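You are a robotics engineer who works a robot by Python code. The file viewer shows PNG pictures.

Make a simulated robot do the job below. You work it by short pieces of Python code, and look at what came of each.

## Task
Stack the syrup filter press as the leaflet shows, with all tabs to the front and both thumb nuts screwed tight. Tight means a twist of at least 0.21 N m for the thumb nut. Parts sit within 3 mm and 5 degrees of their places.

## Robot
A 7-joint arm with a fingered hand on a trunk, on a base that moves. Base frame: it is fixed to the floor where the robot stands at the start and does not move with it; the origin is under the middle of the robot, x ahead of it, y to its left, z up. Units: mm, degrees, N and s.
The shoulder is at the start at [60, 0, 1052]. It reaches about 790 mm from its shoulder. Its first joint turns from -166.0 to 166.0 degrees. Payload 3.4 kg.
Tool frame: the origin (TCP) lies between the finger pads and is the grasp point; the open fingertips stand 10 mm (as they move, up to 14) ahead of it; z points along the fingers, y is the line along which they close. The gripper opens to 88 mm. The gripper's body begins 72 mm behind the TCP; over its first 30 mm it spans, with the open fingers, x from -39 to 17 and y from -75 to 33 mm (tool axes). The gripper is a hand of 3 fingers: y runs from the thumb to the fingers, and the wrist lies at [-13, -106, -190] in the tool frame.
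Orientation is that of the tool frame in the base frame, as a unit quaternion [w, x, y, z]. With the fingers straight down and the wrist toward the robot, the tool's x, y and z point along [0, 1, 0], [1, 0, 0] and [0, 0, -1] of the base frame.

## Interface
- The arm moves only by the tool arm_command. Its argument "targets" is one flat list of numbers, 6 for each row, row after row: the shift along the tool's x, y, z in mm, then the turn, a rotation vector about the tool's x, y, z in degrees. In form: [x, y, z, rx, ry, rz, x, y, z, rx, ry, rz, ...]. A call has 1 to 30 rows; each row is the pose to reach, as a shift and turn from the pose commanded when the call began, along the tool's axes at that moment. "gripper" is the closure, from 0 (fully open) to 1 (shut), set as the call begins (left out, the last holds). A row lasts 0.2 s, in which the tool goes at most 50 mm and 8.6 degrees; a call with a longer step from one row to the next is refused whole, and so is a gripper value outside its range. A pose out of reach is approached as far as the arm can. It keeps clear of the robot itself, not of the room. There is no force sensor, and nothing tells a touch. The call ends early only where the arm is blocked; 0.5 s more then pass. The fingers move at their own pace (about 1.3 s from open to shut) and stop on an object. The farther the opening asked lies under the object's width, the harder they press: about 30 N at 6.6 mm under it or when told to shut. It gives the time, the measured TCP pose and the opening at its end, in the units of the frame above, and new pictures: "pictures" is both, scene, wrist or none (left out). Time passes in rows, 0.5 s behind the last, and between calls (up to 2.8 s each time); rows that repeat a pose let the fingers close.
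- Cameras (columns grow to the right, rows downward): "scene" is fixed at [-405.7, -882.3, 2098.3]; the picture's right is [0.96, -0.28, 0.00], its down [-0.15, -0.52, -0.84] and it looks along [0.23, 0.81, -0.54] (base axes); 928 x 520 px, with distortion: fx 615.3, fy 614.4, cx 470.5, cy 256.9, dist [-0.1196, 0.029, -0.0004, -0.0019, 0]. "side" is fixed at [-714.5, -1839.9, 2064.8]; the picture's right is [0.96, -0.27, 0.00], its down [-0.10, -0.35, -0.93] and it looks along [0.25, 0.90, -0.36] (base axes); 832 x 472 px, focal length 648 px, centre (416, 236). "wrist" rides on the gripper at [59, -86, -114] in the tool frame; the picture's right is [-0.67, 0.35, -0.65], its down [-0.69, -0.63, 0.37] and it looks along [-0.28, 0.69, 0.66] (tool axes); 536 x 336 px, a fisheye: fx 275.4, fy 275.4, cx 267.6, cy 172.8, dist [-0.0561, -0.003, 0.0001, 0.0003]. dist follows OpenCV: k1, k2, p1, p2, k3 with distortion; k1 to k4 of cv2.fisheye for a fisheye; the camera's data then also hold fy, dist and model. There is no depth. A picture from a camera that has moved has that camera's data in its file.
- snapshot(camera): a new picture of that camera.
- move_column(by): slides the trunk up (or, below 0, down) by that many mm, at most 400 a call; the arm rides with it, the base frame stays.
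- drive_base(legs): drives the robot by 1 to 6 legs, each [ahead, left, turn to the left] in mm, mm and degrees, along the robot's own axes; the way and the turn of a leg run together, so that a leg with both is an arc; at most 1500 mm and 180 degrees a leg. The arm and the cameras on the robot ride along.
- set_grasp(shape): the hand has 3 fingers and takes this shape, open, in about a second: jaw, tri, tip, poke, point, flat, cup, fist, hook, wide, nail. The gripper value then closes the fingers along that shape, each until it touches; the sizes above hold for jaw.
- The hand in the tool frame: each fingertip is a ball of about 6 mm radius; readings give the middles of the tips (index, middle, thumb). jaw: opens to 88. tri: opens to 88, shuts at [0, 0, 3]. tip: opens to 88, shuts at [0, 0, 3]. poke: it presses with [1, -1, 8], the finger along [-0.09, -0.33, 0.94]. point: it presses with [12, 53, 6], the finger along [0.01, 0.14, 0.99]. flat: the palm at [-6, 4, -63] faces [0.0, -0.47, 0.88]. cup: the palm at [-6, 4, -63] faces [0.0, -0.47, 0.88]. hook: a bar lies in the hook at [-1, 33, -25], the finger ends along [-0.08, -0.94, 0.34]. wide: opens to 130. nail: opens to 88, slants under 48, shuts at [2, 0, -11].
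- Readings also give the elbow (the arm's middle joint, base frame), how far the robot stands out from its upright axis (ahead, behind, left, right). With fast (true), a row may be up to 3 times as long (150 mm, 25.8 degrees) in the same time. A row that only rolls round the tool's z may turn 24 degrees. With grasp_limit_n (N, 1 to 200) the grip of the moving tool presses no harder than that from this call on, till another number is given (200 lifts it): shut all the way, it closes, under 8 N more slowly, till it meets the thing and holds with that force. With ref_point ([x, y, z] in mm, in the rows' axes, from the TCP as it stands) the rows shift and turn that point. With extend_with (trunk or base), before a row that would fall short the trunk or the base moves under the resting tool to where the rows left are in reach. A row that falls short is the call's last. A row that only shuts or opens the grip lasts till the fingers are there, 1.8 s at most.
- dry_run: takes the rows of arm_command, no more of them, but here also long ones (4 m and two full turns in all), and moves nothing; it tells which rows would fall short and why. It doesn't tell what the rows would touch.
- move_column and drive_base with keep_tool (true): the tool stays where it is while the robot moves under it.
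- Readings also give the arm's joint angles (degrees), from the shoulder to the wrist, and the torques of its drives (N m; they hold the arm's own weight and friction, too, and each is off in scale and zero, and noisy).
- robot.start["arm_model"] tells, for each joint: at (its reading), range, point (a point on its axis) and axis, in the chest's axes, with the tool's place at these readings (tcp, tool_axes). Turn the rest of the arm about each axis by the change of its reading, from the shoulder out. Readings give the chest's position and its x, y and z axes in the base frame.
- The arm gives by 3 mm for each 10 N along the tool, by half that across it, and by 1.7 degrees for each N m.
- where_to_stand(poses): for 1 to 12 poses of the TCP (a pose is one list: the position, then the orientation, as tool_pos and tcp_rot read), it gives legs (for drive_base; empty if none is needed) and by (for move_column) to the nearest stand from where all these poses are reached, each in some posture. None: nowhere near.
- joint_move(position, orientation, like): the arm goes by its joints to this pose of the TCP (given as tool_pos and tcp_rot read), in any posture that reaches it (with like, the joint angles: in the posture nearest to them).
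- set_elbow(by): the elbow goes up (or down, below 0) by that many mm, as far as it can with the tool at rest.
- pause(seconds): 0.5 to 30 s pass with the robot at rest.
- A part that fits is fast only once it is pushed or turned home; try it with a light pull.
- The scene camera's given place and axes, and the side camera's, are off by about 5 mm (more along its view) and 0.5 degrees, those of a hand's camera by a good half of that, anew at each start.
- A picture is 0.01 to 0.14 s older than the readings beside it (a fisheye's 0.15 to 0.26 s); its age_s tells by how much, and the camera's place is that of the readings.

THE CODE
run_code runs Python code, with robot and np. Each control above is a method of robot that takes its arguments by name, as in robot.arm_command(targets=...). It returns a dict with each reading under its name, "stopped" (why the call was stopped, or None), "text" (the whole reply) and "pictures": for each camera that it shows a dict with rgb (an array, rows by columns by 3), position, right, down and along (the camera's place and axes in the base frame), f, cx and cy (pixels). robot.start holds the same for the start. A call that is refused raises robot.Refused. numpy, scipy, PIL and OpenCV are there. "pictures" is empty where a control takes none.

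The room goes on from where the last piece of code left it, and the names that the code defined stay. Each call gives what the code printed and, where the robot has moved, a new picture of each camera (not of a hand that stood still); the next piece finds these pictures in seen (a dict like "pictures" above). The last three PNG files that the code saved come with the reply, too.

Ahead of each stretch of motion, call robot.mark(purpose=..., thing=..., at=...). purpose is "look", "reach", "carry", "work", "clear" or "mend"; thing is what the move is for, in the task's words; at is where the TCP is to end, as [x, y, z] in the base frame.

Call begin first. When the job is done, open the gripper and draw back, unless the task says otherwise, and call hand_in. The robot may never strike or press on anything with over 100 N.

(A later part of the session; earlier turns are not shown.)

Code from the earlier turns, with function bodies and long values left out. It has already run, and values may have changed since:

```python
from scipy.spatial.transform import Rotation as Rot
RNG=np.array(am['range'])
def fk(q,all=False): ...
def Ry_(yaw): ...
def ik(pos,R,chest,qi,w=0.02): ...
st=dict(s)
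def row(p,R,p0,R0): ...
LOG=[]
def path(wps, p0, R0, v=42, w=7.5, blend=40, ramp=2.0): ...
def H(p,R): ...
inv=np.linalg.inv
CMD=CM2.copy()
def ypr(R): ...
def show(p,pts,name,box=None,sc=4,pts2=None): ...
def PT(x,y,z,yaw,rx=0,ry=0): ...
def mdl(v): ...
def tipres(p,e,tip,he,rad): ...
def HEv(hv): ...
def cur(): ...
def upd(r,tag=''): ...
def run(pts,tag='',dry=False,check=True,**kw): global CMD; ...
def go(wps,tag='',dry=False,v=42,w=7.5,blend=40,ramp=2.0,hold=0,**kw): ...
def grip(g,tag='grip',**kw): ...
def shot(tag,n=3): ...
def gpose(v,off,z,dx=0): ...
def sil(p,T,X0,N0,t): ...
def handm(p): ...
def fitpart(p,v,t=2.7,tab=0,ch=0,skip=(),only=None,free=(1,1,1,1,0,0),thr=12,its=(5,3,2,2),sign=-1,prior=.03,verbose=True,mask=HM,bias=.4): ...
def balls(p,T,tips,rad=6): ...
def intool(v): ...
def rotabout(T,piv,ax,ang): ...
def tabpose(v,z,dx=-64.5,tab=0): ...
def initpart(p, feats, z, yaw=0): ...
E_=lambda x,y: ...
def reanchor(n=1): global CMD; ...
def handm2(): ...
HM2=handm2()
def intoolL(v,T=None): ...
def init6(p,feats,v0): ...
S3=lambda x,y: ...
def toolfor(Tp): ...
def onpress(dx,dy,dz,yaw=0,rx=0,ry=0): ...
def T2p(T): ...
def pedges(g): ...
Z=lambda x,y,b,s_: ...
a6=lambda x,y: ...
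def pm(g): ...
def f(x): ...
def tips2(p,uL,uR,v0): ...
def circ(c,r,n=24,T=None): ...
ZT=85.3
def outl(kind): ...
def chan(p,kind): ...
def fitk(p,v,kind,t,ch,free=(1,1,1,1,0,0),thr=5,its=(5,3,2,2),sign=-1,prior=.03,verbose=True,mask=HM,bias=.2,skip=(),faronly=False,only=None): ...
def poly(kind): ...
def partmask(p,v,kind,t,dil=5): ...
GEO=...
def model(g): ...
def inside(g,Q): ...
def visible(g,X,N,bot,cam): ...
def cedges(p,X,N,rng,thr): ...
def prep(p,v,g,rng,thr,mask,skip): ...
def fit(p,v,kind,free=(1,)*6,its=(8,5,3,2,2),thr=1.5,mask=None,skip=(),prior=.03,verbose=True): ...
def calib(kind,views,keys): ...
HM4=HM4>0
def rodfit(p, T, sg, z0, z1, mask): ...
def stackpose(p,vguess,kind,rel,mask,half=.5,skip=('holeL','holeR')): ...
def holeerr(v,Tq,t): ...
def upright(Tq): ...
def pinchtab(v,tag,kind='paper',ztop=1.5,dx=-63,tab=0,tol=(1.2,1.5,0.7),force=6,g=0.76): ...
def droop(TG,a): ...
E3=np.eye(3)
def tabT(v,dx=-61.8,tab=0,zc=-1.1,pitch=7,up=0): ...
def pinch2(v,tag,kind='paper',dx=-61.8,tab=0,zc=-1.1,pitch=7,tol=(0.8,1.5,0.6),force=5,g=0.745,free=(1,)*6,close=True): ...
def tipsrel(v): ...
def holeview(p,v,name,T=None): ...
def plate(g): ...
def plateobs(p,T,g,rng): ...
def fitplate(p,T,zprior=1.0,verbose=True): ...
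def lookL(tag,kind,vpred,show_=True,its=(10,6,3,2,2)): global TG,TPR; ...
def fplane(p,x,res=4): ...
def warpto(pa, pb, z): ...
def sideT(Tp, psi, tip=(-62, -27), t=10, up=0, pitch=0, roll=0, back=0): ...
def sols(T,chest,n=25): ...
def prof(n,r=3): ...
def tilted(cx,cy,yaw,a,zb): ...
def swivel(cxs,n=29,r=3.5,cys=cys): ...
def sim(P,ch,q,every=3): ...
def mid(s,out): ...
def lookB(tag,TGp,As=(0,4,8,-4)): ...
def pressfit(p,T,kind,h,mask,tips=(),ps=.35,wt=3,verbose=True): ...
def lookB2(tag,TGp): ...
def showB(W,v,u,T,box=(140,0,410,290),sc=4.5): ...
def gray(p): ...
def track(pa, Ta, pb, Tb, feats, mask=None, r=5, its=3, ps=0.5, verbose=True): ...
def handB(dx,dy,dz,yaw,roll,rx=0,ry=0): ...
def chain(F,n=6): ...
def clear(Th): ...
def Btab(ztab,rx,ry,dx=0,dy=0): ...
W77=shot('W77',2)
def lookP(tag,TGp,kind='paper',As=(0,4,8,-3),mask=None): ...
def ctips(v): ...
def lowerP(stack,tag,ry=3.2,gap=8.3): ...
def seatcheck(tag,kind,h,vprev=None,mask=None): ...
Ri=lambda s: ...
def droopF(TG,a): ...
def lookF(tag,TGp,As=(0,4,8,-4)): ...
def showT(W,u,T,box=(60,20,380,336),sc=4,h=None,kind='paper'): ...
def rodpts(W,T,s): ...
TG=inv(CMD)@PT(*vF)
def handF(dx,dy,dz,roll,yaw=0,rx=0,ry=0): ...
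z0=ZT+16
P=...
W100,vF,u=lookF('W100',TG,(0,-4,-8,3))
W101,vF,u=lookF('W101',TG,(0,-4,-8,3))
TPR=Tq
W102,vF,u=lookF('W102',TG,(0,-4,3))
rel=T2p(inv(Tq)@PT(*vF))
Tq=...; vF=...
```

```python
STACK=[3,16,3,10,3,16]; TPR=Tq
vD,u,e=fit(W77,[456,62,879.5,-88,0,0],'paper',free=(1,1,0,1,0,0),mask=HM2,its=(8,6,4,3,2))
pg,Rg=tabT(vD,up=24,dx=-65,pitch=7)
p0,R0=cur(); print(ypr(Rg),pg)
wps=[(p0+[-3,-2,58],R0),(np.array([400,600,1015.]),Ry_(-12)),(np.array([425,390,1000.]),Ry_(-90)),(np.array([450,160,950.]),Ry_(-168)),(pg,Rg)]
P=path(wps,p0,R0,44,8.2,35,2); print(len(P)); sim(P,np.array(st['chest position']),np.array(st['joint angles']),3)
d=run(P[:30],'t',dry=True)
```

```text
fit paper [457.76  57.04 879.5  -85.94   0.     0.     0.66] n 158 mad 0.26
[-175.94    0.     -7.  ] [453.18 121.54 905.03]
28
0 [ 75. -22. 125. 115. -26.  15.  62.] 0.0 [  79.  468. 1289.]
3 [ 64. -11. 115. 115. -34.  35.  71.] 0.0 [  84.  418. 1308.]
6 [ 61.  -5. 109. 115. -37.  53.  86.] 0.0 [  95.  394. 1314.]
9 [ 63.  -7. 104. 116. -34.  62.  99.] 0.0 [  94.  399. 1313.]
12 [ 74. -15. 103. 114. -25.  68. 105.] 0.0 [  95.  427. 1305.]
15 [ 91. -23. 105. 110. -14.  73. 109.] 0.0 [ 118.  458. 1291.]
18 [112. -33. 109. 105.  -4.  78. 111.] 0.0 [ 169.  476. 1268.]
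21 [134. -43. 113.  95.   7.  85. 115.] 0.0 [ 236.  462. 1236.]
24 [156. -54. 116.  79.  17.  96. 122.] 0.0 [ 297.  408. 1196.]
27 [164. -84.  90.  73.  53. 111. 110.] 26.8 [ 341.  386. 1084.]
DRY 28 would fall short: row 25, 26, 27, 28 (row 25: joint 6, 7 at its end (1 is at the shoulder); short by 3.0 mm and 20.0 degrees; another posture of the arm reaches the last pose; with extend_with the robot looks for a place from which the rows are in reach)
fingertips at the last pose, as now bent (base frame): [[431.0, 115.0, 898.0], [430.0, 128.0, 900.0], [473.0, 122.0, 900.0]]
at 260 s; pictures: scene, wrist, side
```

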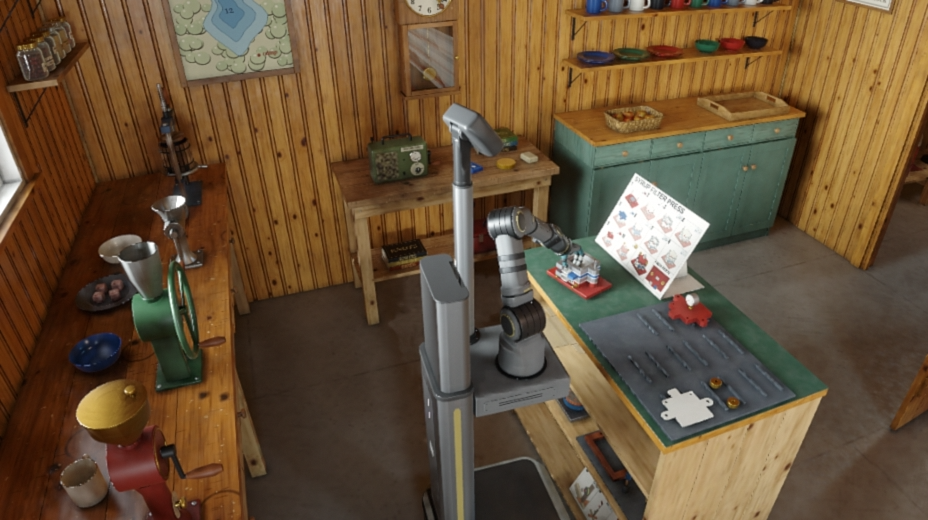

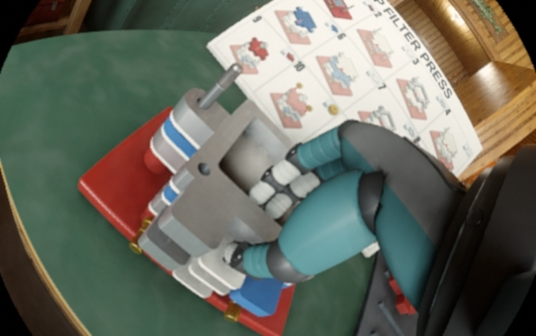

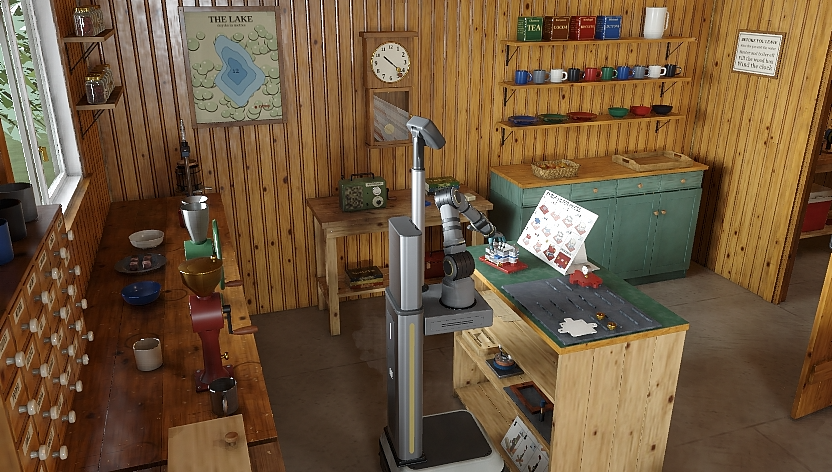

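```python
print(GEO); print(RNG); print(st.keys()); print(st['text'])
from PIL import Image
s=robot.snapshot(camera='scene')['pictures']['scene']; Image.fromarray(s['rgb']).resize((1856,1040),Image.LANCZOS).save('a.png')
s2=robot.snapshot(camera='side')['pictures']['side']; Image.fromarray(s2['rgb']).resize((1664,944),Image.LANCZOS).save('b.png')
s3=robot.snapshot(camera='wrist')['pictures']['wrist']; Image.fromarray(s3['rgb']).resize((1072,672),Image.LANCZOS).save('c.png')
```

```text
{'frame': {'t': 15.9, 'tab': np.float64(28.00018201873695), 'tw': np.float64(13.946201216510218), 'tl': np.float64(25.934009610732794), 'wb': np.float64(37.11509098060787), 'wf': np.float64(-33.093003837627286), 'wy': np.float64(37.04832842030302), 'e': np.float64(13.0303382412134), 'hr': np.float64(4.72880427729629), 'pr': 3.9}, 'paper': {'t': 3, 'tab': 0, 'tw': 13.4, 'tl': 25.9, 'e': 13.1, 'hr': 4.65, 'pr': 3.9}, 'blue': {'t': 10.0, 'tab': -28.0, 'tw': 13.95, 'tl': 25.95, 'e': 13.1, 'hr': 4.65, 'pr': 3.9}, 'cap': {'t': 14, 'tab': 0, 'tw': 14, 'tl': 26, 'e': 13.1, 'hr': 4.65, 'pr': 3.9}, 'ptop': {'t': 0.01, 'tab': 0, 'tw': 13.4, 'tl': 25.9, 'e': 13.1, 'hr': 4.65, 'pr': 3.9}}
[[-164.  164.]
 [ -84.  118.]
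 [-147.  147.]
 [   2.  147.]
 [-164.  164.]
 [-115.  115.]
 [-172.  172.]]
dict_keys(['stopped', 'text', 'clock', 'tool_pos', 'tcp_rot', 'grip_width', 'shape', 'fingertips', 'joint angles', 'joint torques', 'elbow', 'trunk travel left (down, up)', 'robot x, y, heading', 'stands out', 'chest position', 'chest axes', 'pictures', 'arm_model', "joints allow a turn about the tool's z of"])
clock: 259.8
tool_pos: [395.6, 710.4, 942.9]
tcp_rot: [0.026, 0.567, 0.821, 0.07]
grip_width: 30.4
shape: jaw
fingertips: [[4.6, 20.3, 3.9], [-9.5, 21.3, 2.7], [-0.2, -21.7, 2.2]]
joint angles: [73.8, -24.3, 124.0, 117.0, -26.5, 11.5, 64.0]
joint torques: [-0.34, 4.73, -1.3, -2.86, 0.05, 0.01, 0.0]
elbow: [73.6, 477.9, 1283.8]
joints allow a turn about the tool's z of: [10.0, -10.0]
trunk travel left (down, up): [-528.0, 62.0]
robot x, y, heading: [26.2, 350.5, -0.1]
stands out: [423.0, 248.0, 387.0, 266.0]
chest position: [22.2, 349.0, 1055.0]
chest axes: [[1.0, -0.0007, 0.0006], [0.0007, 1.0, -0.001], [-0.0006, 0.001, 1.0]]
at 260 s; pictures: a.png, b.png, c.png
```

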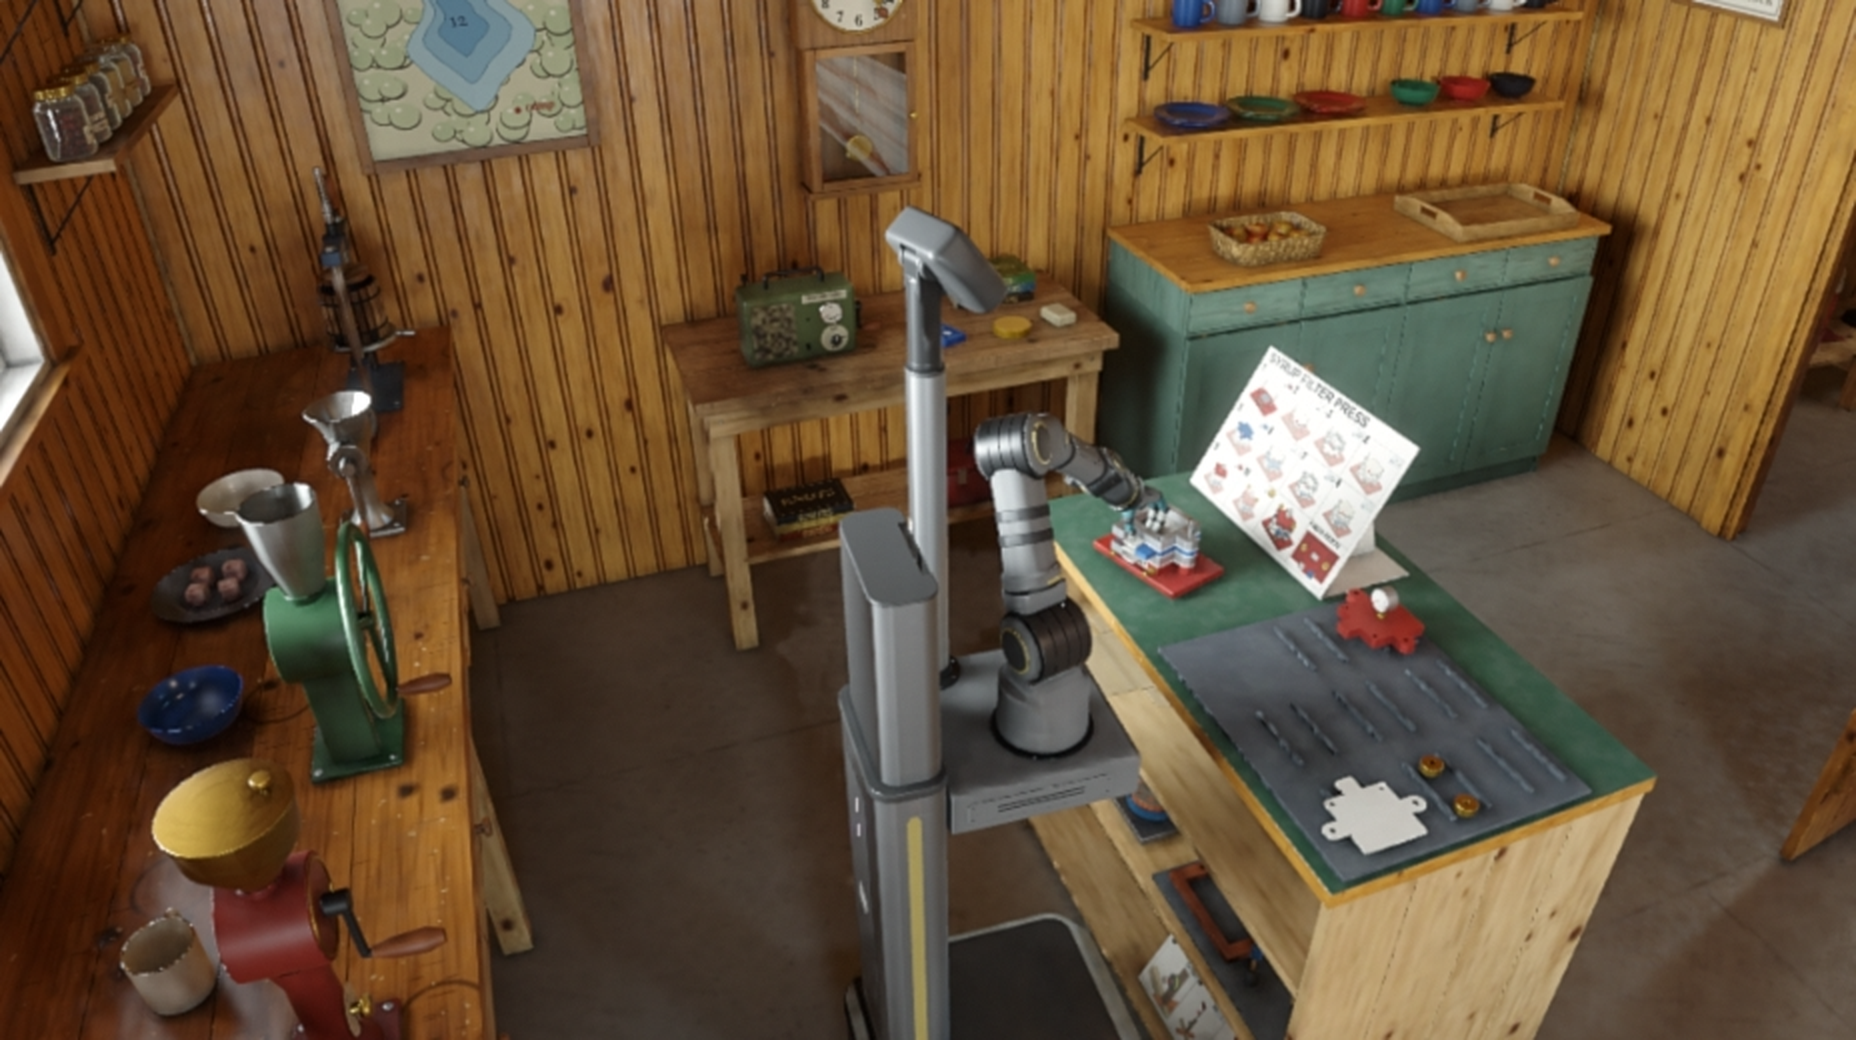

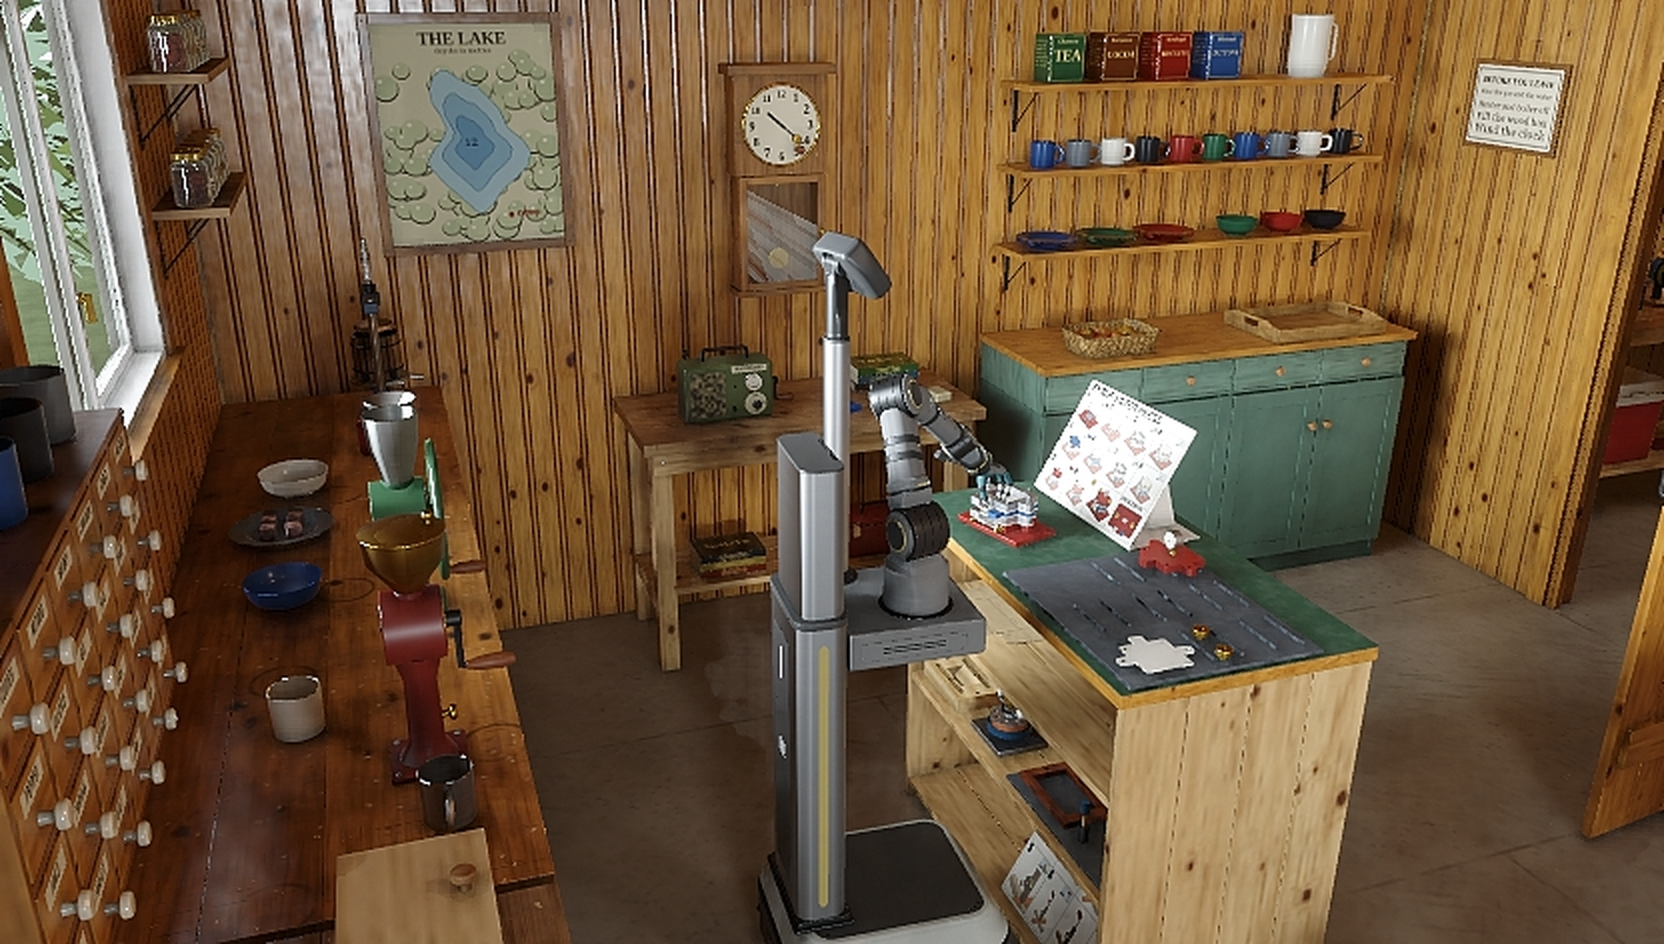

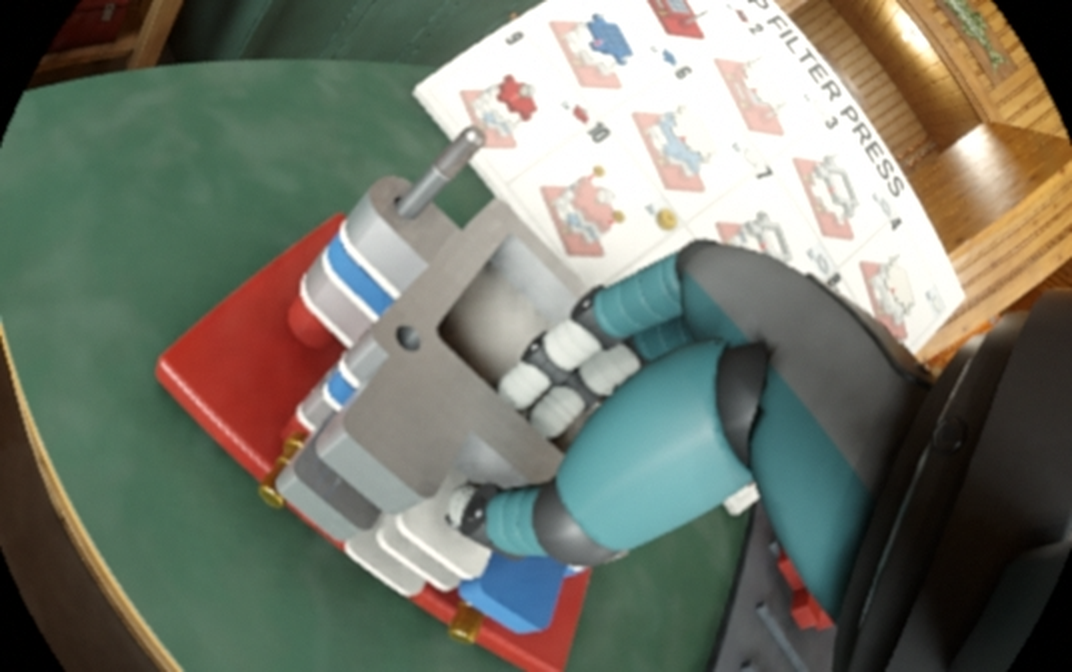

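```python
for tag,r,C in LOG[-62:]:
    print(tag,r['clock'],np.round(C[:3,3]),np.round(ypr(C[:3,:3])),np.round(r['joint angles']),r['grip_width'],r['robot x, y, heading'][:2],r['chest position'][2])
print(vD)
```

```text
align 119.0 [377. 703. 988.] [-70.  -1.   6.] [ 81. -48. 119.  78.   3.  86. 115.] 24.8 [21.9, 378.5] 1052.0
insert 120.4 [377. 703. 972.] [-70.  -1.   6.] [ 81. -49. 120.  79.   4.  84. 116.] 24.8 [21.9, 378.5] 1052.0
lower 122.1 [378. 703. 925.] [-70.  -1.   4.] [ 83. -54. 122.  80.   8.  81. 116.] 24.5 [21.9, 378.5] 1052.0
lay 123.4 [377. 703. 923.] [-70.  -0.  -0.] [ 87. -54. 126.  77.   8.  84. 114.] 24.8 [22.0, 378.6] 1051.5
grip 124.9 [377. 703. 923.] [-70.  -0.  -0.] [ 87. -53. 126.  77.   8.  84. 114.] 39.8 [21.9, 378.5] 1051.5
preB 130.6 [447. 441. 922.] [93.  0.  0.] [ 68.  81.  95. 109. -50.  69. -56.] 43.6 [21.9, 378.5] 1054.0
atB 132.5 [450. 441. 880.] [ 94.   0. -18.] [ 78.  85.  90. 124. -65.  52. -61.] 43.5 [21.9, 378.5] 1053.8
fixB 133.3 [450. 439. 877.] [ 94.  -0. -17.] [ 78.  86.  90. 123. -65.  52. -62.] 44.1 [22.0, 378.5] 1053.9
leanB 134.3 [450. 439. 878.] [ 94.  -0. -12.] [ 75.  85.  90. 119. -61.  56. -62.] 43.8 [21.9, 378.6] 1053.8
grip 135.6 [450. 439. 878.] [ 94.  -0. -12.] [ 75.  85.  90. 119. -61.  56. -62.] 21.2 [21.9, 378.5] 1053.8
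liftB 137.2 [450. 439. 892.] [ 94.  -0. -12.] [ 74.  85.  93. 119. -60.  58. -61.] 19.9 [21.9, 378.6] 1049.9
liftB 138.6 [450. 439. 906.] [ 94.  -0. -12.] [ 75.  84.  95. 119. -59.  59. -60.] 19.0 [21.9, 378.5] 1049.9
drive 141.1 [450. 439. 906.] [ 94.  -0. -12.] [ 58.  85.  93.  94. -58.  64. -68.] 19.0 [-72.8, 378.1] 1053.7
swivel 147.9 [301. 385. 891.] [-86.  -0.  -5.] [ 42.  36.  70. 126. -65.  84. 148.] 19.1 [-72.7, 378.1] 1053.2
layB 149.1 [300. 385. 882.] [-86.  -0.  -0.] [ 44.  35.  71. 130. -68.  80. 154.] 19.1 [-72.7, 378.1] 1053.6
grip 150.4 [300. 385. 882.] [-86.  -0.  -0.] [ 44.  35.  71. 130. -68.  80. 154.] 45.4 [-72.7, 378.1] 1053.6
side 154.3 [286. 382. 875.] [-170.   90.  -73.] [105.  87.  75. 125. -42.  59.  96.] 45.5 [-72.7, 378.1] 1052.3
inB 155.7 [298. 387. 877.] [ 160.   89. -102.] [102.  88.  76. 124. -42.  59.  98.] 24.0 [-72.7, 378.1] 1053.9
grip 157.2 [298. 387. 877.] [ 160.   89. -102.] [102.  88.  76. 124. -42.  59.  98.] 7.8 [-72.7, 378.1] 1053.9
liftB 158.9 [298. 387. 899.] [ 160.   89. -102.] [102.  86.  79. 125. -39.  60.  99.] 5.2 [-72.7, 378.1] 1053.9
rollB 160.4 [298. 387. 908.] [  7.  83. 104.] [107.  89.  80. 128. -41.  57.  95.] 4.3 [-72.7, 378.1] 1053.4
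toPress 165.5 [383. 676. 996.] [ 23.  73. 104.] [ 46.  80.  88. 108. -41.  36. 112.] 4.1 [-72.7, 378.1] 1055.3
alignB 167.5 [389. 676. 997.] [ 32.  70. 120.] [ 49.  81.  87. 113. -42.  26. 114.] 3.6 [-72.7, 378.1] 1051.3
alignB 168.6 [390. 675. 990.] [ 33.  72. 120.] [ 48.  82.  86. 111. -40.  29. 113.] 5.0 [-72.7, 378.1] 1051.3
insertB 170.4 [389. 675. 976.] [ 37.  75. 123.] [ 47.  82.  85. 109. -40.  31. 113.] 4.7 [-72.7, 378.1] 1051.3
seekB 172.3 [389. 676. 982.] [ 40.  77. 126.] [ 46.  82.  86. 108. -39.  33. 115.] 4.6 [-72.7, 378.1] 1053.8
seekB 176.5 [389. 676. 982.] [ 123.   84. -150.] [ 43.  80.  86. 102. -32.  42. 122.] 4.6 [-72.7, 378.1] 1053.4
slideB 178.9 [389. 676. 942.] [ 59.  84. 146.] [ 44.  83.  82. 106. -38.  35. 117.] 4.6 [-72.7, 378.1] 1054.6
seatB 180.1 [389. 676. 931.] [ 42.  85. 129.] [ 43.  82.  80. 105. -39.  35. 117.] 4.6 [-72.7, 378.1] 1054.6
outB 183.8 [390. 623. 936.] [ 42.  85. 129.] [ 52.  83.  82. 108. -37.  40. 112.] 20.2 [-72.7, 378.1] 1053.1
drive 186.7 [390. 623. 936.] [ 42.  85. 129.] [ 57.  75.  80. 130. -40.  24. 122.] 20.2 [26.3, 350.4] 1054.6
preP3 191.2 [374. 241. 905.] [-86.   0.  -7.] [ 74.  27.  78. 133. -68.  74. 130.] 43.6 [26.2, 350.5] 1055.0
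atP3 192.4 [376. 240. 882.] [-86.  -0.  -7.] [ 67.  31.  70. 132. -73.  74. 134.] 43.6 [26.2, 350.4] 1055.0
fixP3 193.2 [377. 242. 881.] [-86.  -0.  -7.] [ 66.  31.  70. 132. -73.  74. 134.] 44.8 [26.2, 350.4] 1055.6
grip 194.7 [377. 242. 881.] [-86.  -0.  -7.] [ 66.  31.  70. 132. -73.  74. 134.] 26.0 [26.2, 350.5] 1055.6
liftP3 196.3 [377. 242. 907.] [-86.  -0.  -7.] [ 72.  27.  77. 132. -68.  74. 130.] 25.1 [26.2, 350.5] 1054.2
toPress 202.5 [ 377.  705. 1004.] [-70.   3.  -4.] [-39.  47.  39.  60. -47. 110. 139.] 22.4 [26.2, 350.5] 1055.8
backP3 205.7 [396. 356. 897.] [-141.    0.   -3.] [  5.  27.  18. 107. -20.  83. 163.] 38.7 [26.2, 350.5] 1054.3
atP3 206.9 [398. 357. 879.] [-142.   -1.    0.] [  2.  31.  17. 106. -23.  82. 168.] 39.1 [26.2, 350.5] 1054.5
grip 208.8 [398. 357. 879.] [-142.   -1.    0.] [  2.  30.  17. 106. -23.  82. 168.] 25.6 [26.2, 350.4] 1054.4
pushP3 210.9 [409. 331. 881.] [-142.   -1.    0.] [  4.  31.  15. 104. -24.  82. 164.] 22.7 [26.2, 350.4] 1054.3
reP3 214.4 [410. 335. 883.] [-141.    0.  -14.] [ 10.  35.  16.  98. -18.  87. 151.] 38.5 [26.2, 350.4] 1054.4
fixP3 215.2 [410. 333. 884.] [-140.   -0.  -14.] [ 10.  35.  16.  98. -19.  87. 150.] 38.2 [26.2, 350.5] 1054.3
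grip 216.4 [410. 333. 884.] [-140.   -0.  -14.] [ 10.  35.  16.  98. -19.  87. 150.] 23.7 [26.2, 350.5] 1054.3
liftP3 218.2 [410. 333. 908.] [-140.   -0.  -14.] [ 10.  32.  16.  98. -18.  90. 149.] 25.5 [26.2, 350.5] 1054.3
halfP3 223.2 [384. 477. 977.] [-80.   1.  -7.] [ -6.  14.  35. 110. -35.  86. 131.] 22.7 [26.2, 350.5] 1054.6
toPress 227.2 [ 378.  701. 1005.] [-69.  -1.   4.] [-41.  42.  36.  68. -50. 106. 145.] 23.6 [26.2, 350.4] 1055.2
insertP3 229.3 [378. 702. 980.] [-69.  -1.   7.] [-41.  42.  35.  72. -50. 101. 150.] 22.2 [26.2, 350.4] 1055.2
lowerP3 231.5 [379. 702. 940.] [-69.  -2.   9.] [-43.  45.  33.  76. -52.  96. 154.] 23.7 [26.2, 350.5] 1055.2
grip 232.6 [379. 702. 940.] [-69.  -2.   9.] [-43.  45.  33.  76. -52.  96. 154.] 40.0 [26.2, 350.4] 1055.2
preF2 237.2 [680.  89. 918.] [3. 0. 0.] [ 41.  70.  37.  34. -16.  49. -32.] 37.6 [26.2, 350.4] 1053.5
atF2 239.3 [679.  91. 894.] [4. 0. 0.] [ 42.  71.  37.  36. -15.  46. -34.] 33.8 [26.2, 350.5] 1053.5
fixF2 240.2 [679.  91. 890.] [4. 0. 0.] [ 42.  71.  37.  37. -15.  46. -34.] 33.8 [26.2, 350.5] 1053.5
grip 241.6 [679.  91. 890.] [4. 0. 0.] [ 42.  72.  37.  37. -15.  46. -34.] 14.3 [26.2, 350.5] 1053.5
liftF2 243.4 [676.  93. 922.] [4. 0. 0.] [ 42.  67.  37.  38. -15.  48. -33.] 13.7 [26.2, 350.5] 1053.5
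toPress 250.3 [ 396.  712. 1010.] [19. -9.  1.] [ 74. -12. 128. 113. -40.  26.  70.] 12.4 [26.2, 350.5] 1055.1
alignF2 251.7 [399. 711. 998.] [19. -8.  4.] [ 76. -13. 128. 114. -37.  22.  69.] 12.4 [26.2, 350.5] 1055.1
alignF2 252.8 [397. 711. 993.] [21. -8.  4.] [ 76. -13. 128. 115. -38.  20.  68.] 12.5 [26.2, 350.5] 1055.1
insertF2 254.5 [398. 712. 983.] [21. -6.  4.] [ 77. -16. 128. 114. -27.  19.  59.] 13.9 [26.2, 350.4] 1055.1
slideF2 256.3 [397. 710. 960.] [21. -6.  3.] [ 78. -19. 128. 116. -26.  15.  59.] 13.4 [26.2, 350.5] 1055.1
seatF2 258.1 [396. 710. 941.] [21. -8.  2.] [ 73. -24. 124. 117. -27.  12.  64.] 13.3 [26.2, 350.4] 1055.3
grip 259.8 [396. 710. 941.] [21. -8.  2.] [ 74. -24. 124. 117. -26.  12.  64.] 30.4 [26.2, 350.5] 1055.0
[457.76  57.04 879.5  -85.94   0.     0.  ]
at 260 s; pictures: none, as the robot has not moved
```

```python
ch=np.array(st['chest position'])
for pitch in(7,14):
    T=H(*tabT(vD,zc=.1,pitch=pitch)); print(pitch,T[:3,3],ypr(T[:3,:3]))
    S=sols(T,ch,60)
    for m,q,e in S[::3]: print(round(m),q.round(),e.round())
```

```text
7 [453.41 118.35 882.23] [-175.94    0.     -7.  ]
16 [ 16.  57. -18.  59.  -0.  99. 142.] [ 307.  271. 1169.]
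14 [  4.  64. -45.  59.  19. 101. 131.] [ 325.  308. 1148.]
11 [  37.   57.   21.   59.  153. -103.  -23.] [ 279.  215. 1168.]
9 [ -4.  74. -68.  59.  38. 106. 122.] [ 339.  333. 1113.]
7 [-134.  -62. -140.   59.  -40.  107.  164.] [ 267.  188. 1154.]
6 [-134.  -62. -141.   59.  -40.  107.  163.] [ 268.  189. 1155.]
0 [  29.   56.    5.   59.  164. -101.  -29.] [ 290.  238. 1173.]
0 [-126.  -72. -118.   59.  122. -115.   -9.] [ 255.  161. 1122.]
0 [  54.   71.   62.   59.  122. -115.   -9.] [ 255.  161. 1122.]
0 [  54.   71.   62.   59.  122. -115.   -9.] [ 255.  161. 1122.]
0 [   6.   62.  -41.   59. -164. -101.  -47.] [ 323.  302. 1153.]
14 [453.43 118.04 881.93] [-175.94    0.    -14.  ]
8 [ 34.  60.  12.  53. -18. 107. 148.] [ 288.  218. 1155.]
6 [   6.   69.  -51.   53. -152. -109.  -56.] [ 330.  294. 1126.]
5 [  5.  71. -56.  53.  32. 110. 123.] [ 333.  299. 1120.]
1 [  50.   69.   50.   53.  135. -114.  -19.] [ 266.  174. 1128.]
0 [  50.   70.   52.   53.  133. -115.  -19.] [ 264.  171. 1125.]
0 [-129.  -70. -127.   53.  132. -115.  -18.] [ 264.  170. 1124.]
0 [   1.   80.  -75.   53. -132. -115.  -64.] [ 341.  312. 1090.]
0 [ 51.  70.  53.  53. -48. 115. 162.] [ 264.  170. 1124.]
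0 [  0.  80. -75.  53.  48. 115. 116.] [ 341.  312. 1090.]
0 [  33.   60.   10.   53.  164. -106.  -33.] [ 290.  221. 1155.]
0 [-137.  -64. -147.   53.  147. -110.  -25.] [ 275.  192. 1144.]
at 260 s; pictures: none, as the robot has not moved
```

```python
p0,R0=cur()
pre=tabT(vD,up=24,dx=-63,pitch=7,zc=.1)
cands={
'A':[(p0+[0,0,58],R0),([430,560,1020],Ry_(0)),([500,380,1010],Ry_(-60)),([480,190,970],Ry_(-150)),pre],
'B':[(p0+[0,0,58],R0),([450,560,1020],Ry_(-5)),([540,380,1010],Ry_(-75)),([490,190,970],Ry_(-155)),pre],
'C':[(p0+[0,0,58],R0),([420,500,1020],Ry_(5)),([470,250,1000],Ry_(-70)),([460,140,960],Ry_(-150)),pre],
'D':[(p0+[0,0,58],R0),([400,600,1030],Ry_(-30)),([400,400,1010],Ry_(-120)),([440,200,960],Ry_(-170)),pre],
}
for k,w in cands.items():
    pts=path(w,p0,R0,48,8.3,40,2)
    t=[float(x) for p,R in pts for x in row(p,R,p0,R0)]
    print(k,len(pts))
    try: print(robot.dry_run(targets=t[:180])['text'])
    except Exception as e: print(e)
```

```text
A 28
would fall short: row 26, 27, 28 (row 26: joint 6, 7 at its end (1 is at the shoulder); short by 4.0 mm and 35.0 degrees; another posture of the arm reaches the last pose; with extend_with the robot looks for a place from which the rows are in reach)
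fingertips at the last pose, as now bent (base frame): [[432.0, 113.0, 899.0], [430.0, 126.0, 901.0], [473.0, 120.0, 901.0]]
B 28
would fall short: row 25, 26, 27, 28 (row 25: joint 1, 6 at its end (1 is at the shoulder); short by 14.0 mm and 155.0 degrees; another posture of the arm reaches the last pose; with extend_with the robot looks for a place from which the rows are in reach)
fingertips at the last pose, as now bent (base frame): [[432.0, 113.0, 899.0], [430.0, 126.0, 901.0], [473.0, 120.0, 901.0]]
C 30
would fall short: row 27, 28, 29, 30 (row 27: joint 6, 7 at its end (1 is at the shoulder); short by 2.0 mm and 52.0 degrees; another posture of the arm reaches the last pose; with extend_with the robot looks for a place from which the rows are in reach)
fingertips at the last pose, as now bent (base frame): [[432.0, 113.0, 899.0], [430.0, 126.0, 901.0], [473.0, 120.0, 901.0]]
D 29
would fall short: row 25, 26, 27, 28, 29 (row 25: joint 6, 7 at its end (1 is at the shoulder); short by 2.0 mm and 4.0 degrees; another posture of the arm reaches the last pose; with extend_with the robot looks for a place from which the rows are in reach)
fingertips at the last pose, as now bent (base frame): [[432.0, 113.0, 899.0], [430.0, 126.0, 901.0], [473.0, 120.0, 901.0]]
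at 260 s; pictures: scene, wrist, side
```

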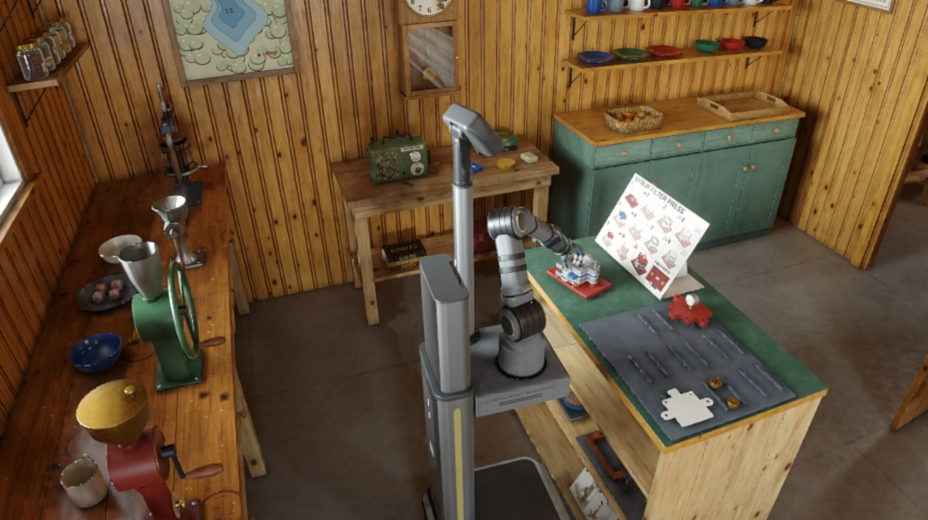

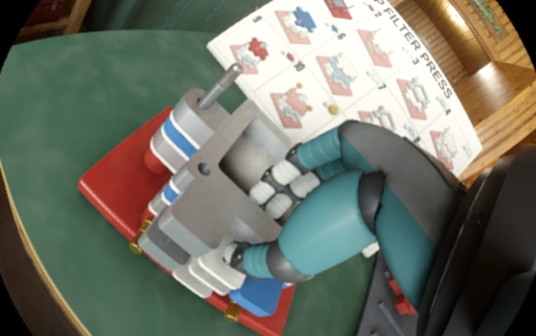

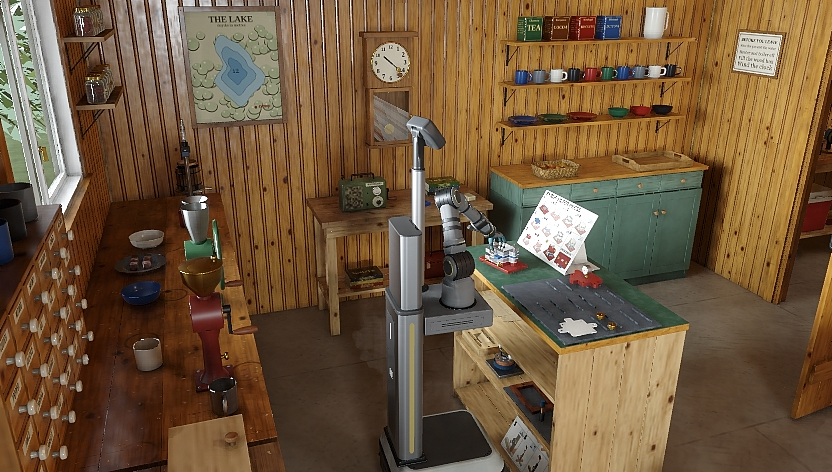

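```python
cands={
'E':[(p0+[0,0,58],R0),([400,620,1030],Ry_(-40)),([420,450,1000],Ry_(-130)),([460,250,950],Ry_(-172)),pre],
'F':[(p0+[0,0,58],R0),([400,600,1030],Ry_(-30)),([450,420,980],Ry_(-120)),([470,230,930],Ry_(-168)),pre],
'G':[(p0+[0,0,58],R0),([390,600,1020],Ry_(-30)),([380,400,960],Ry_(-110)),([420,220,920],Ry_(-160)),pre],
'H':[(p0+[0,0,58],R0),([400,590,1015],Ry_(-35)),([440,380,960],Ry_(-130)),([450,220,925],Ry_(-176)),pre],
}
for k,w in cands.items():
    pts=path(w,p0,R0,48,8.3,40,2)
    t=[float(x) for p,R in pts for x in row(p,R,p0,R0)]
    print(k,len(pts))
    try: print(robot.dry_run(targets=t[:180])['text'][:230])
    except Exception as e: print(e)
qa=np.array([76,-13,128,114,-37,22,69.]); qb,e=ik(*tabT(vD,up=70,dx=-63,pitch=7,zc=.1),ch,np.array([16,52,-18,59,0,104,142.])); print(qb,e)
for s in np.linspace(0,1,11):
    q=qa+(qb-qa)*s; T,P,A=fk(q,True); print(q.round(),(T[:3,3]+ch).round(),np.round(ypr(T[:3,:3])),(P[3]+ch).round())
```

```text
E 30
would fall short: row 28, 29, 30 (row 28: joint 6, 7 at its end (1 is at the shoulder); short by 41.0 mm and 2.0 degrees; another posture of the arm reaches the last pose; with extend_with the robot looks for a place from which th
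F 29
every row is in reach
fingertips at the last pose, as now bent (base frame): [[432.0, 113.0, 899.0], [430.0, 126.0, 901.0], [473.0, 120.0, 901.0]]
G 28
would fall short: row 25 (row 25: joint 4 at its end (1 is at the shoulder); short by 22.0 mm and 235.0 degrees; another posture of the arm reaches the last pose; with extend_with the robot looks for a place from which the rows ar
H 30
would fall short: row 28, 29, 30 (row 28: joint 6, 7 at its end (1 is at the shoulder); short by 11.0 mm and 1.0 degrees; another posture of the arm reaches the last pose; with extend_with the robot looks for a place from which th
[ 16.25  51.33 -18.96  56.01  -1.93 108.23 140.67] 0.0013577369356612603
[ 76. -13. 128. 114. -37.  22.  69.] [ 398.  708. 1001.] [19. -9.  4.] [  90.  431. 1304.]
[ 70.  -7. 113. 108. -33.  31.  76.] [ 457.  661. 1074.] [-3. -8. 17.] [  98.  399. 1312.]
[ 64.  -0.  99. 102. -30.  39.  83.] [ 505.  592. 1121.] [-23.  -1.  27.] [ 111.  367. 1316.]
[ 58.   6.  84.  97. -26.  48.  91.] [ 541.  513. 1138.] [-41.  11.  33.] [ 129.  338. 1314.]
[ 52.  13.  69.  91. -23.  56.  98.] [ 563.  431. 1127.] [-59.  25.  32.] [ 151.  313. 1306.]
[ 46.  19.  55.  85. -19.  65. 105.] [ 571.  355. 1095.] [-81.  36.  24.] [ 176.  292. 1295.]
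[ 40.  26.  40.  79. -16.  74. 112.] [ 563.  287. 1051.] [-107.   40.    8.] [ 202.  276. 1279.]
[ 34.  32.  25.  73. -12.  82. 119.] [ 543.  230. 1007.] [-132.   35.   -6.] [ 227.  267. 1259.]
[ 28.  38.  10.  68.  -9.  91. 126.] [513. 183. 973.] [-151.   25.  -13.] [ 252.  264. 1238.]
[ 22.  45.  -4.  62.  -5. 100. 134.] [481. 145. 953.] [-165.   12.  -13.] [ 275.  267. 1215.]
[ 16.  51. -19.  56.  -2. 108. 141.] [453. 120. 952.] [-176.    0.   -7.] [ 295.  274. 1192.]
at 260 s; pictures: scene, wrist, side
```

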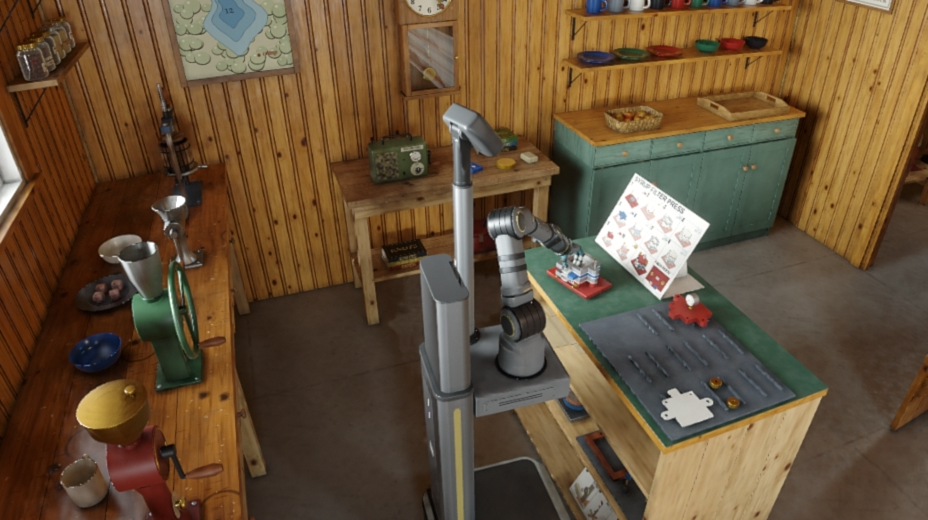

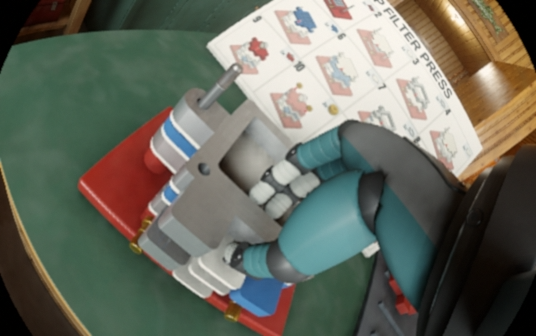

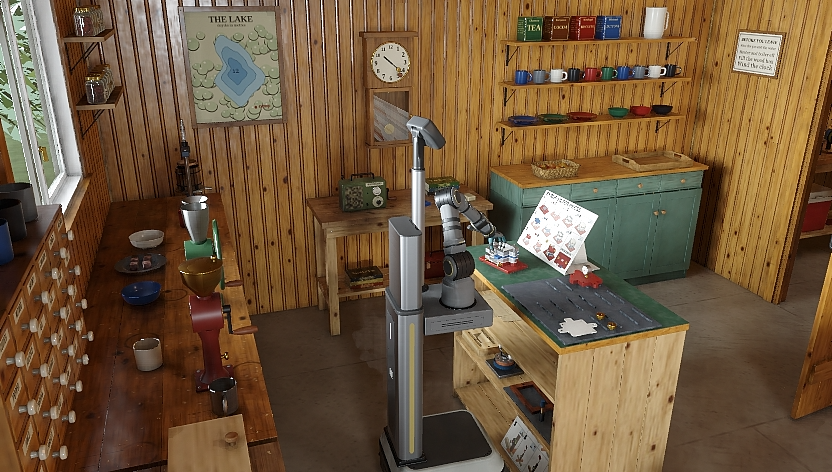

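```python
robot.mark(purpose='clear',thing='frame',at=[400,675,1020])
go([(p0+[0,0,62],R0),([402,675,1022],Ry_(12))],'outF2',v=35,blend=22,gripper=0.55)
Tp=H(*tabT(vD,up=45,dx=-63,pitch=7,zc=.1))
robot.mark(purpose='reach',thing='filter paper',at=[float(x) for x in tabT(vD,pitch=7,zc=.1)[0]])
qq=Rot.from_matrix(Tp[:3,:3]).as_quat(); qq=[float(qq[3]),float(qq[0]),float(qq[1]),float(qq[2])]
qb,e=ik(Tp[:3,3],Tp[:3,:3],ch,np.array([16,52,-18,59,0,104,142.])); qa=np.array(st['joint angles'])
for s in np.linspace(0,1,11):
    q=qa+(qb-qa)*s; T,P,A=fk(q,True); print(q.round(),(T[:3,3]+ch).round(),np.round(ypr(T[:3,:3])),(P[3]+ch).round())
Tp2=Tp.copy()
```

```text
outF2 | t 261.6 cmd [ 402.  675. 1022.] [12.  0.  0.] dev [-2.3 -3.7  0.3  0.5 -0.5 -0.1] w 40.3 q [71.9, -11.1, 120.4, 108.8, -22.0, 37.4, 54.0] tq [-0.29, 4.6, -1.44, -5.52, -0.28, -0.23, 0.05] 
[ 72. -11. 120. 109. -22.  37.  54.] [ 400.  670. 1023.] [12. -1.  0.] [  91.  420. 1308.]
[ 66.  -5. 106. 104. -20.  44.  63.] [ 445.  628. 1081.] [-6.  2. 13.] [ 101.  389. 1314.]
[ 61.   2.  93.  99. -18.  51.  71.] [ 484.  570. 1117.] [-23.  10.  22.] [ 116.  359. 1316.]
[ 55.   8.  79.  94. -16.  58.  80.] [ 516.  504. 1128.] [-40.  21.  27.] [ 136.  331. 1312.]
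[ 50.  15.  65.  88. -14.  64.  89.] [ 539.  434. 1115.] [-59.  33.  25.] [ 158.  307. 1304.]
[ 44.  21.  51.  83. -12.  71.  98.] [ 551.  366. 1083.] [-82.  42.  15.] [ 183.  288. 1291.]
[ 38.  27.  37.  78. -10.  78. 106.] [ 549.  303. 1040.] [-110.   44.   -0.] [ 209.  274. 1274.]
[ 33.  34.  23.  73.  -8.  85. 115.] [535. 247. 995.] [-134.   37.  -13.] [ 234.  266. 1254.]
[ 27.  40.   9.  68.  -6.  91. 124.] [511. 197. 957.] [-152.   25.  -18.] [ 258.  264. 1232.]
[ 22.  47.  -5.  63.  -3.  98. 133.] [481. 154. 933.] [-165.   12.  -15.] [ 280.  266. 1209.]
[ 16.  53. -19.  58.  -1. 105. 141.] [453. 120. 927.] [-176.    0.   -7.] [ 299.  274. 1186.]
at 262 s; pictures: scene, wrist, side
```

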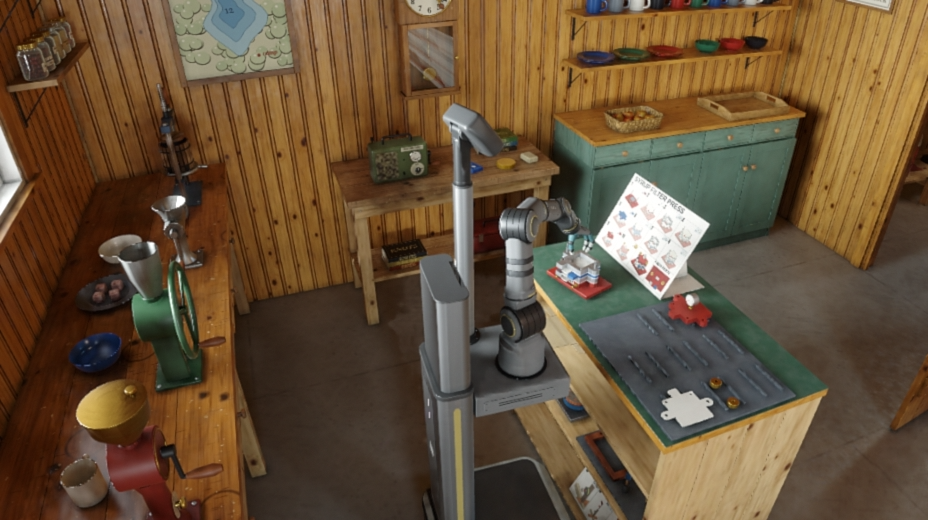

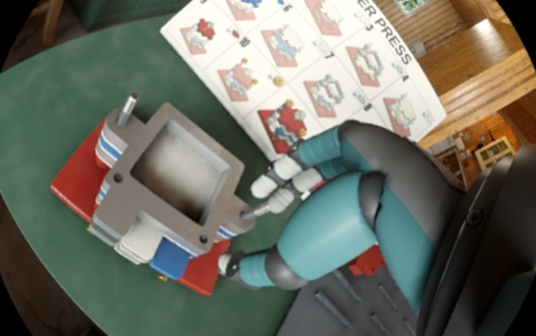

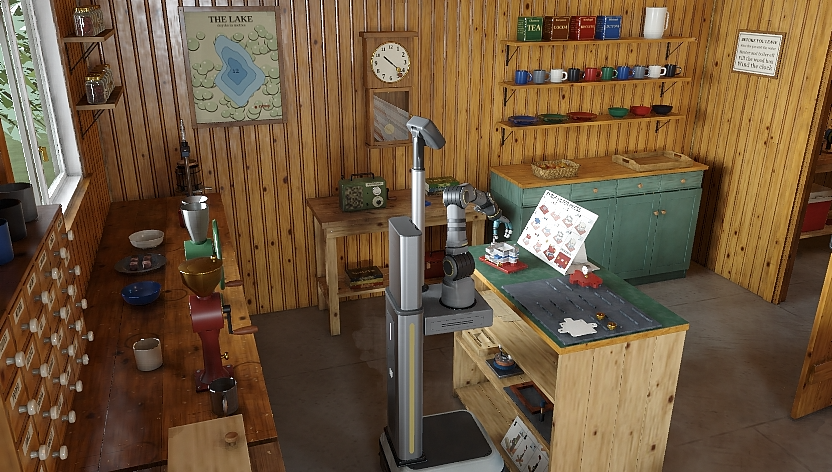

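```python
Wf2=shot('clearF2',2)
r=robot.joint_move(position=[float(x) for x in Tp[:3,3]],orientation=qq,like=[float(x) for x in qb])
CMD=Tp.copy(); upd(r,'preP4'); print(r['text'])
W=shot('preP4',2)
v,u,e=fit(W,vD,'paper',mask=HM2,its=(12,8,5,3,2,2)); show(W,u,'a.png',(0,0,536,336),3,balls(W,CMD,st['fingertips']))
```

```text
preP4 | t 265.9 cmd [453.32 119.54 927.23] [-175.94    0.     -7.  ] dev [ 0.3 -1.3 -0.5 -0.  -0.3  0.2] w 40.3 q [16.4, 53.0, -18.3, 57.9, -1.7, 104.6, 141.3] tq [-0.19, -10.67, -1.65, -4.6, -0.32, 0.28, 0.05] 
clock: 265.9
tool_pos: [453.6, 118.2, 926.7]
tcp_rot: [-0.043, 0.732, -0.679, -0.043]
grip_width: 40.3
shape: jaw
fingertips: [[5.2, 24.7, 2.8], [-9.3, 25.8, 3.0], [0.1, -27.2, 1.6]]
joint angles: [16.4, 53.0, -18.3, 57.9, -1.7, 104.6, 141.3]
joint torques: [-0.19, -10.67, -1.65, -4.6, -0.32, 0.28, 0.05]
elbow: [297.4, 272.8, 1188.3]
trunk travel left (down, up): [-528.0, 62.0]
robot x, y, heading: [26.2, 350.4, -0.1]
stands out: [597.0, 248.0, 265.0, 314.0]
chest position: [23.2, 349.5, 1055.6]
chest axes: [[1.0, -0.0007, 0.0], [0.0007, 1.0, -0.0002], [0.0, 0.0002, 1.0]]
fit paper [454.92  58.69 879.84 -86.3    0.19   0.03   0.21] n 189 mad 0.11
at 266 s; pictures: scene, wrist, side, a.png
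```

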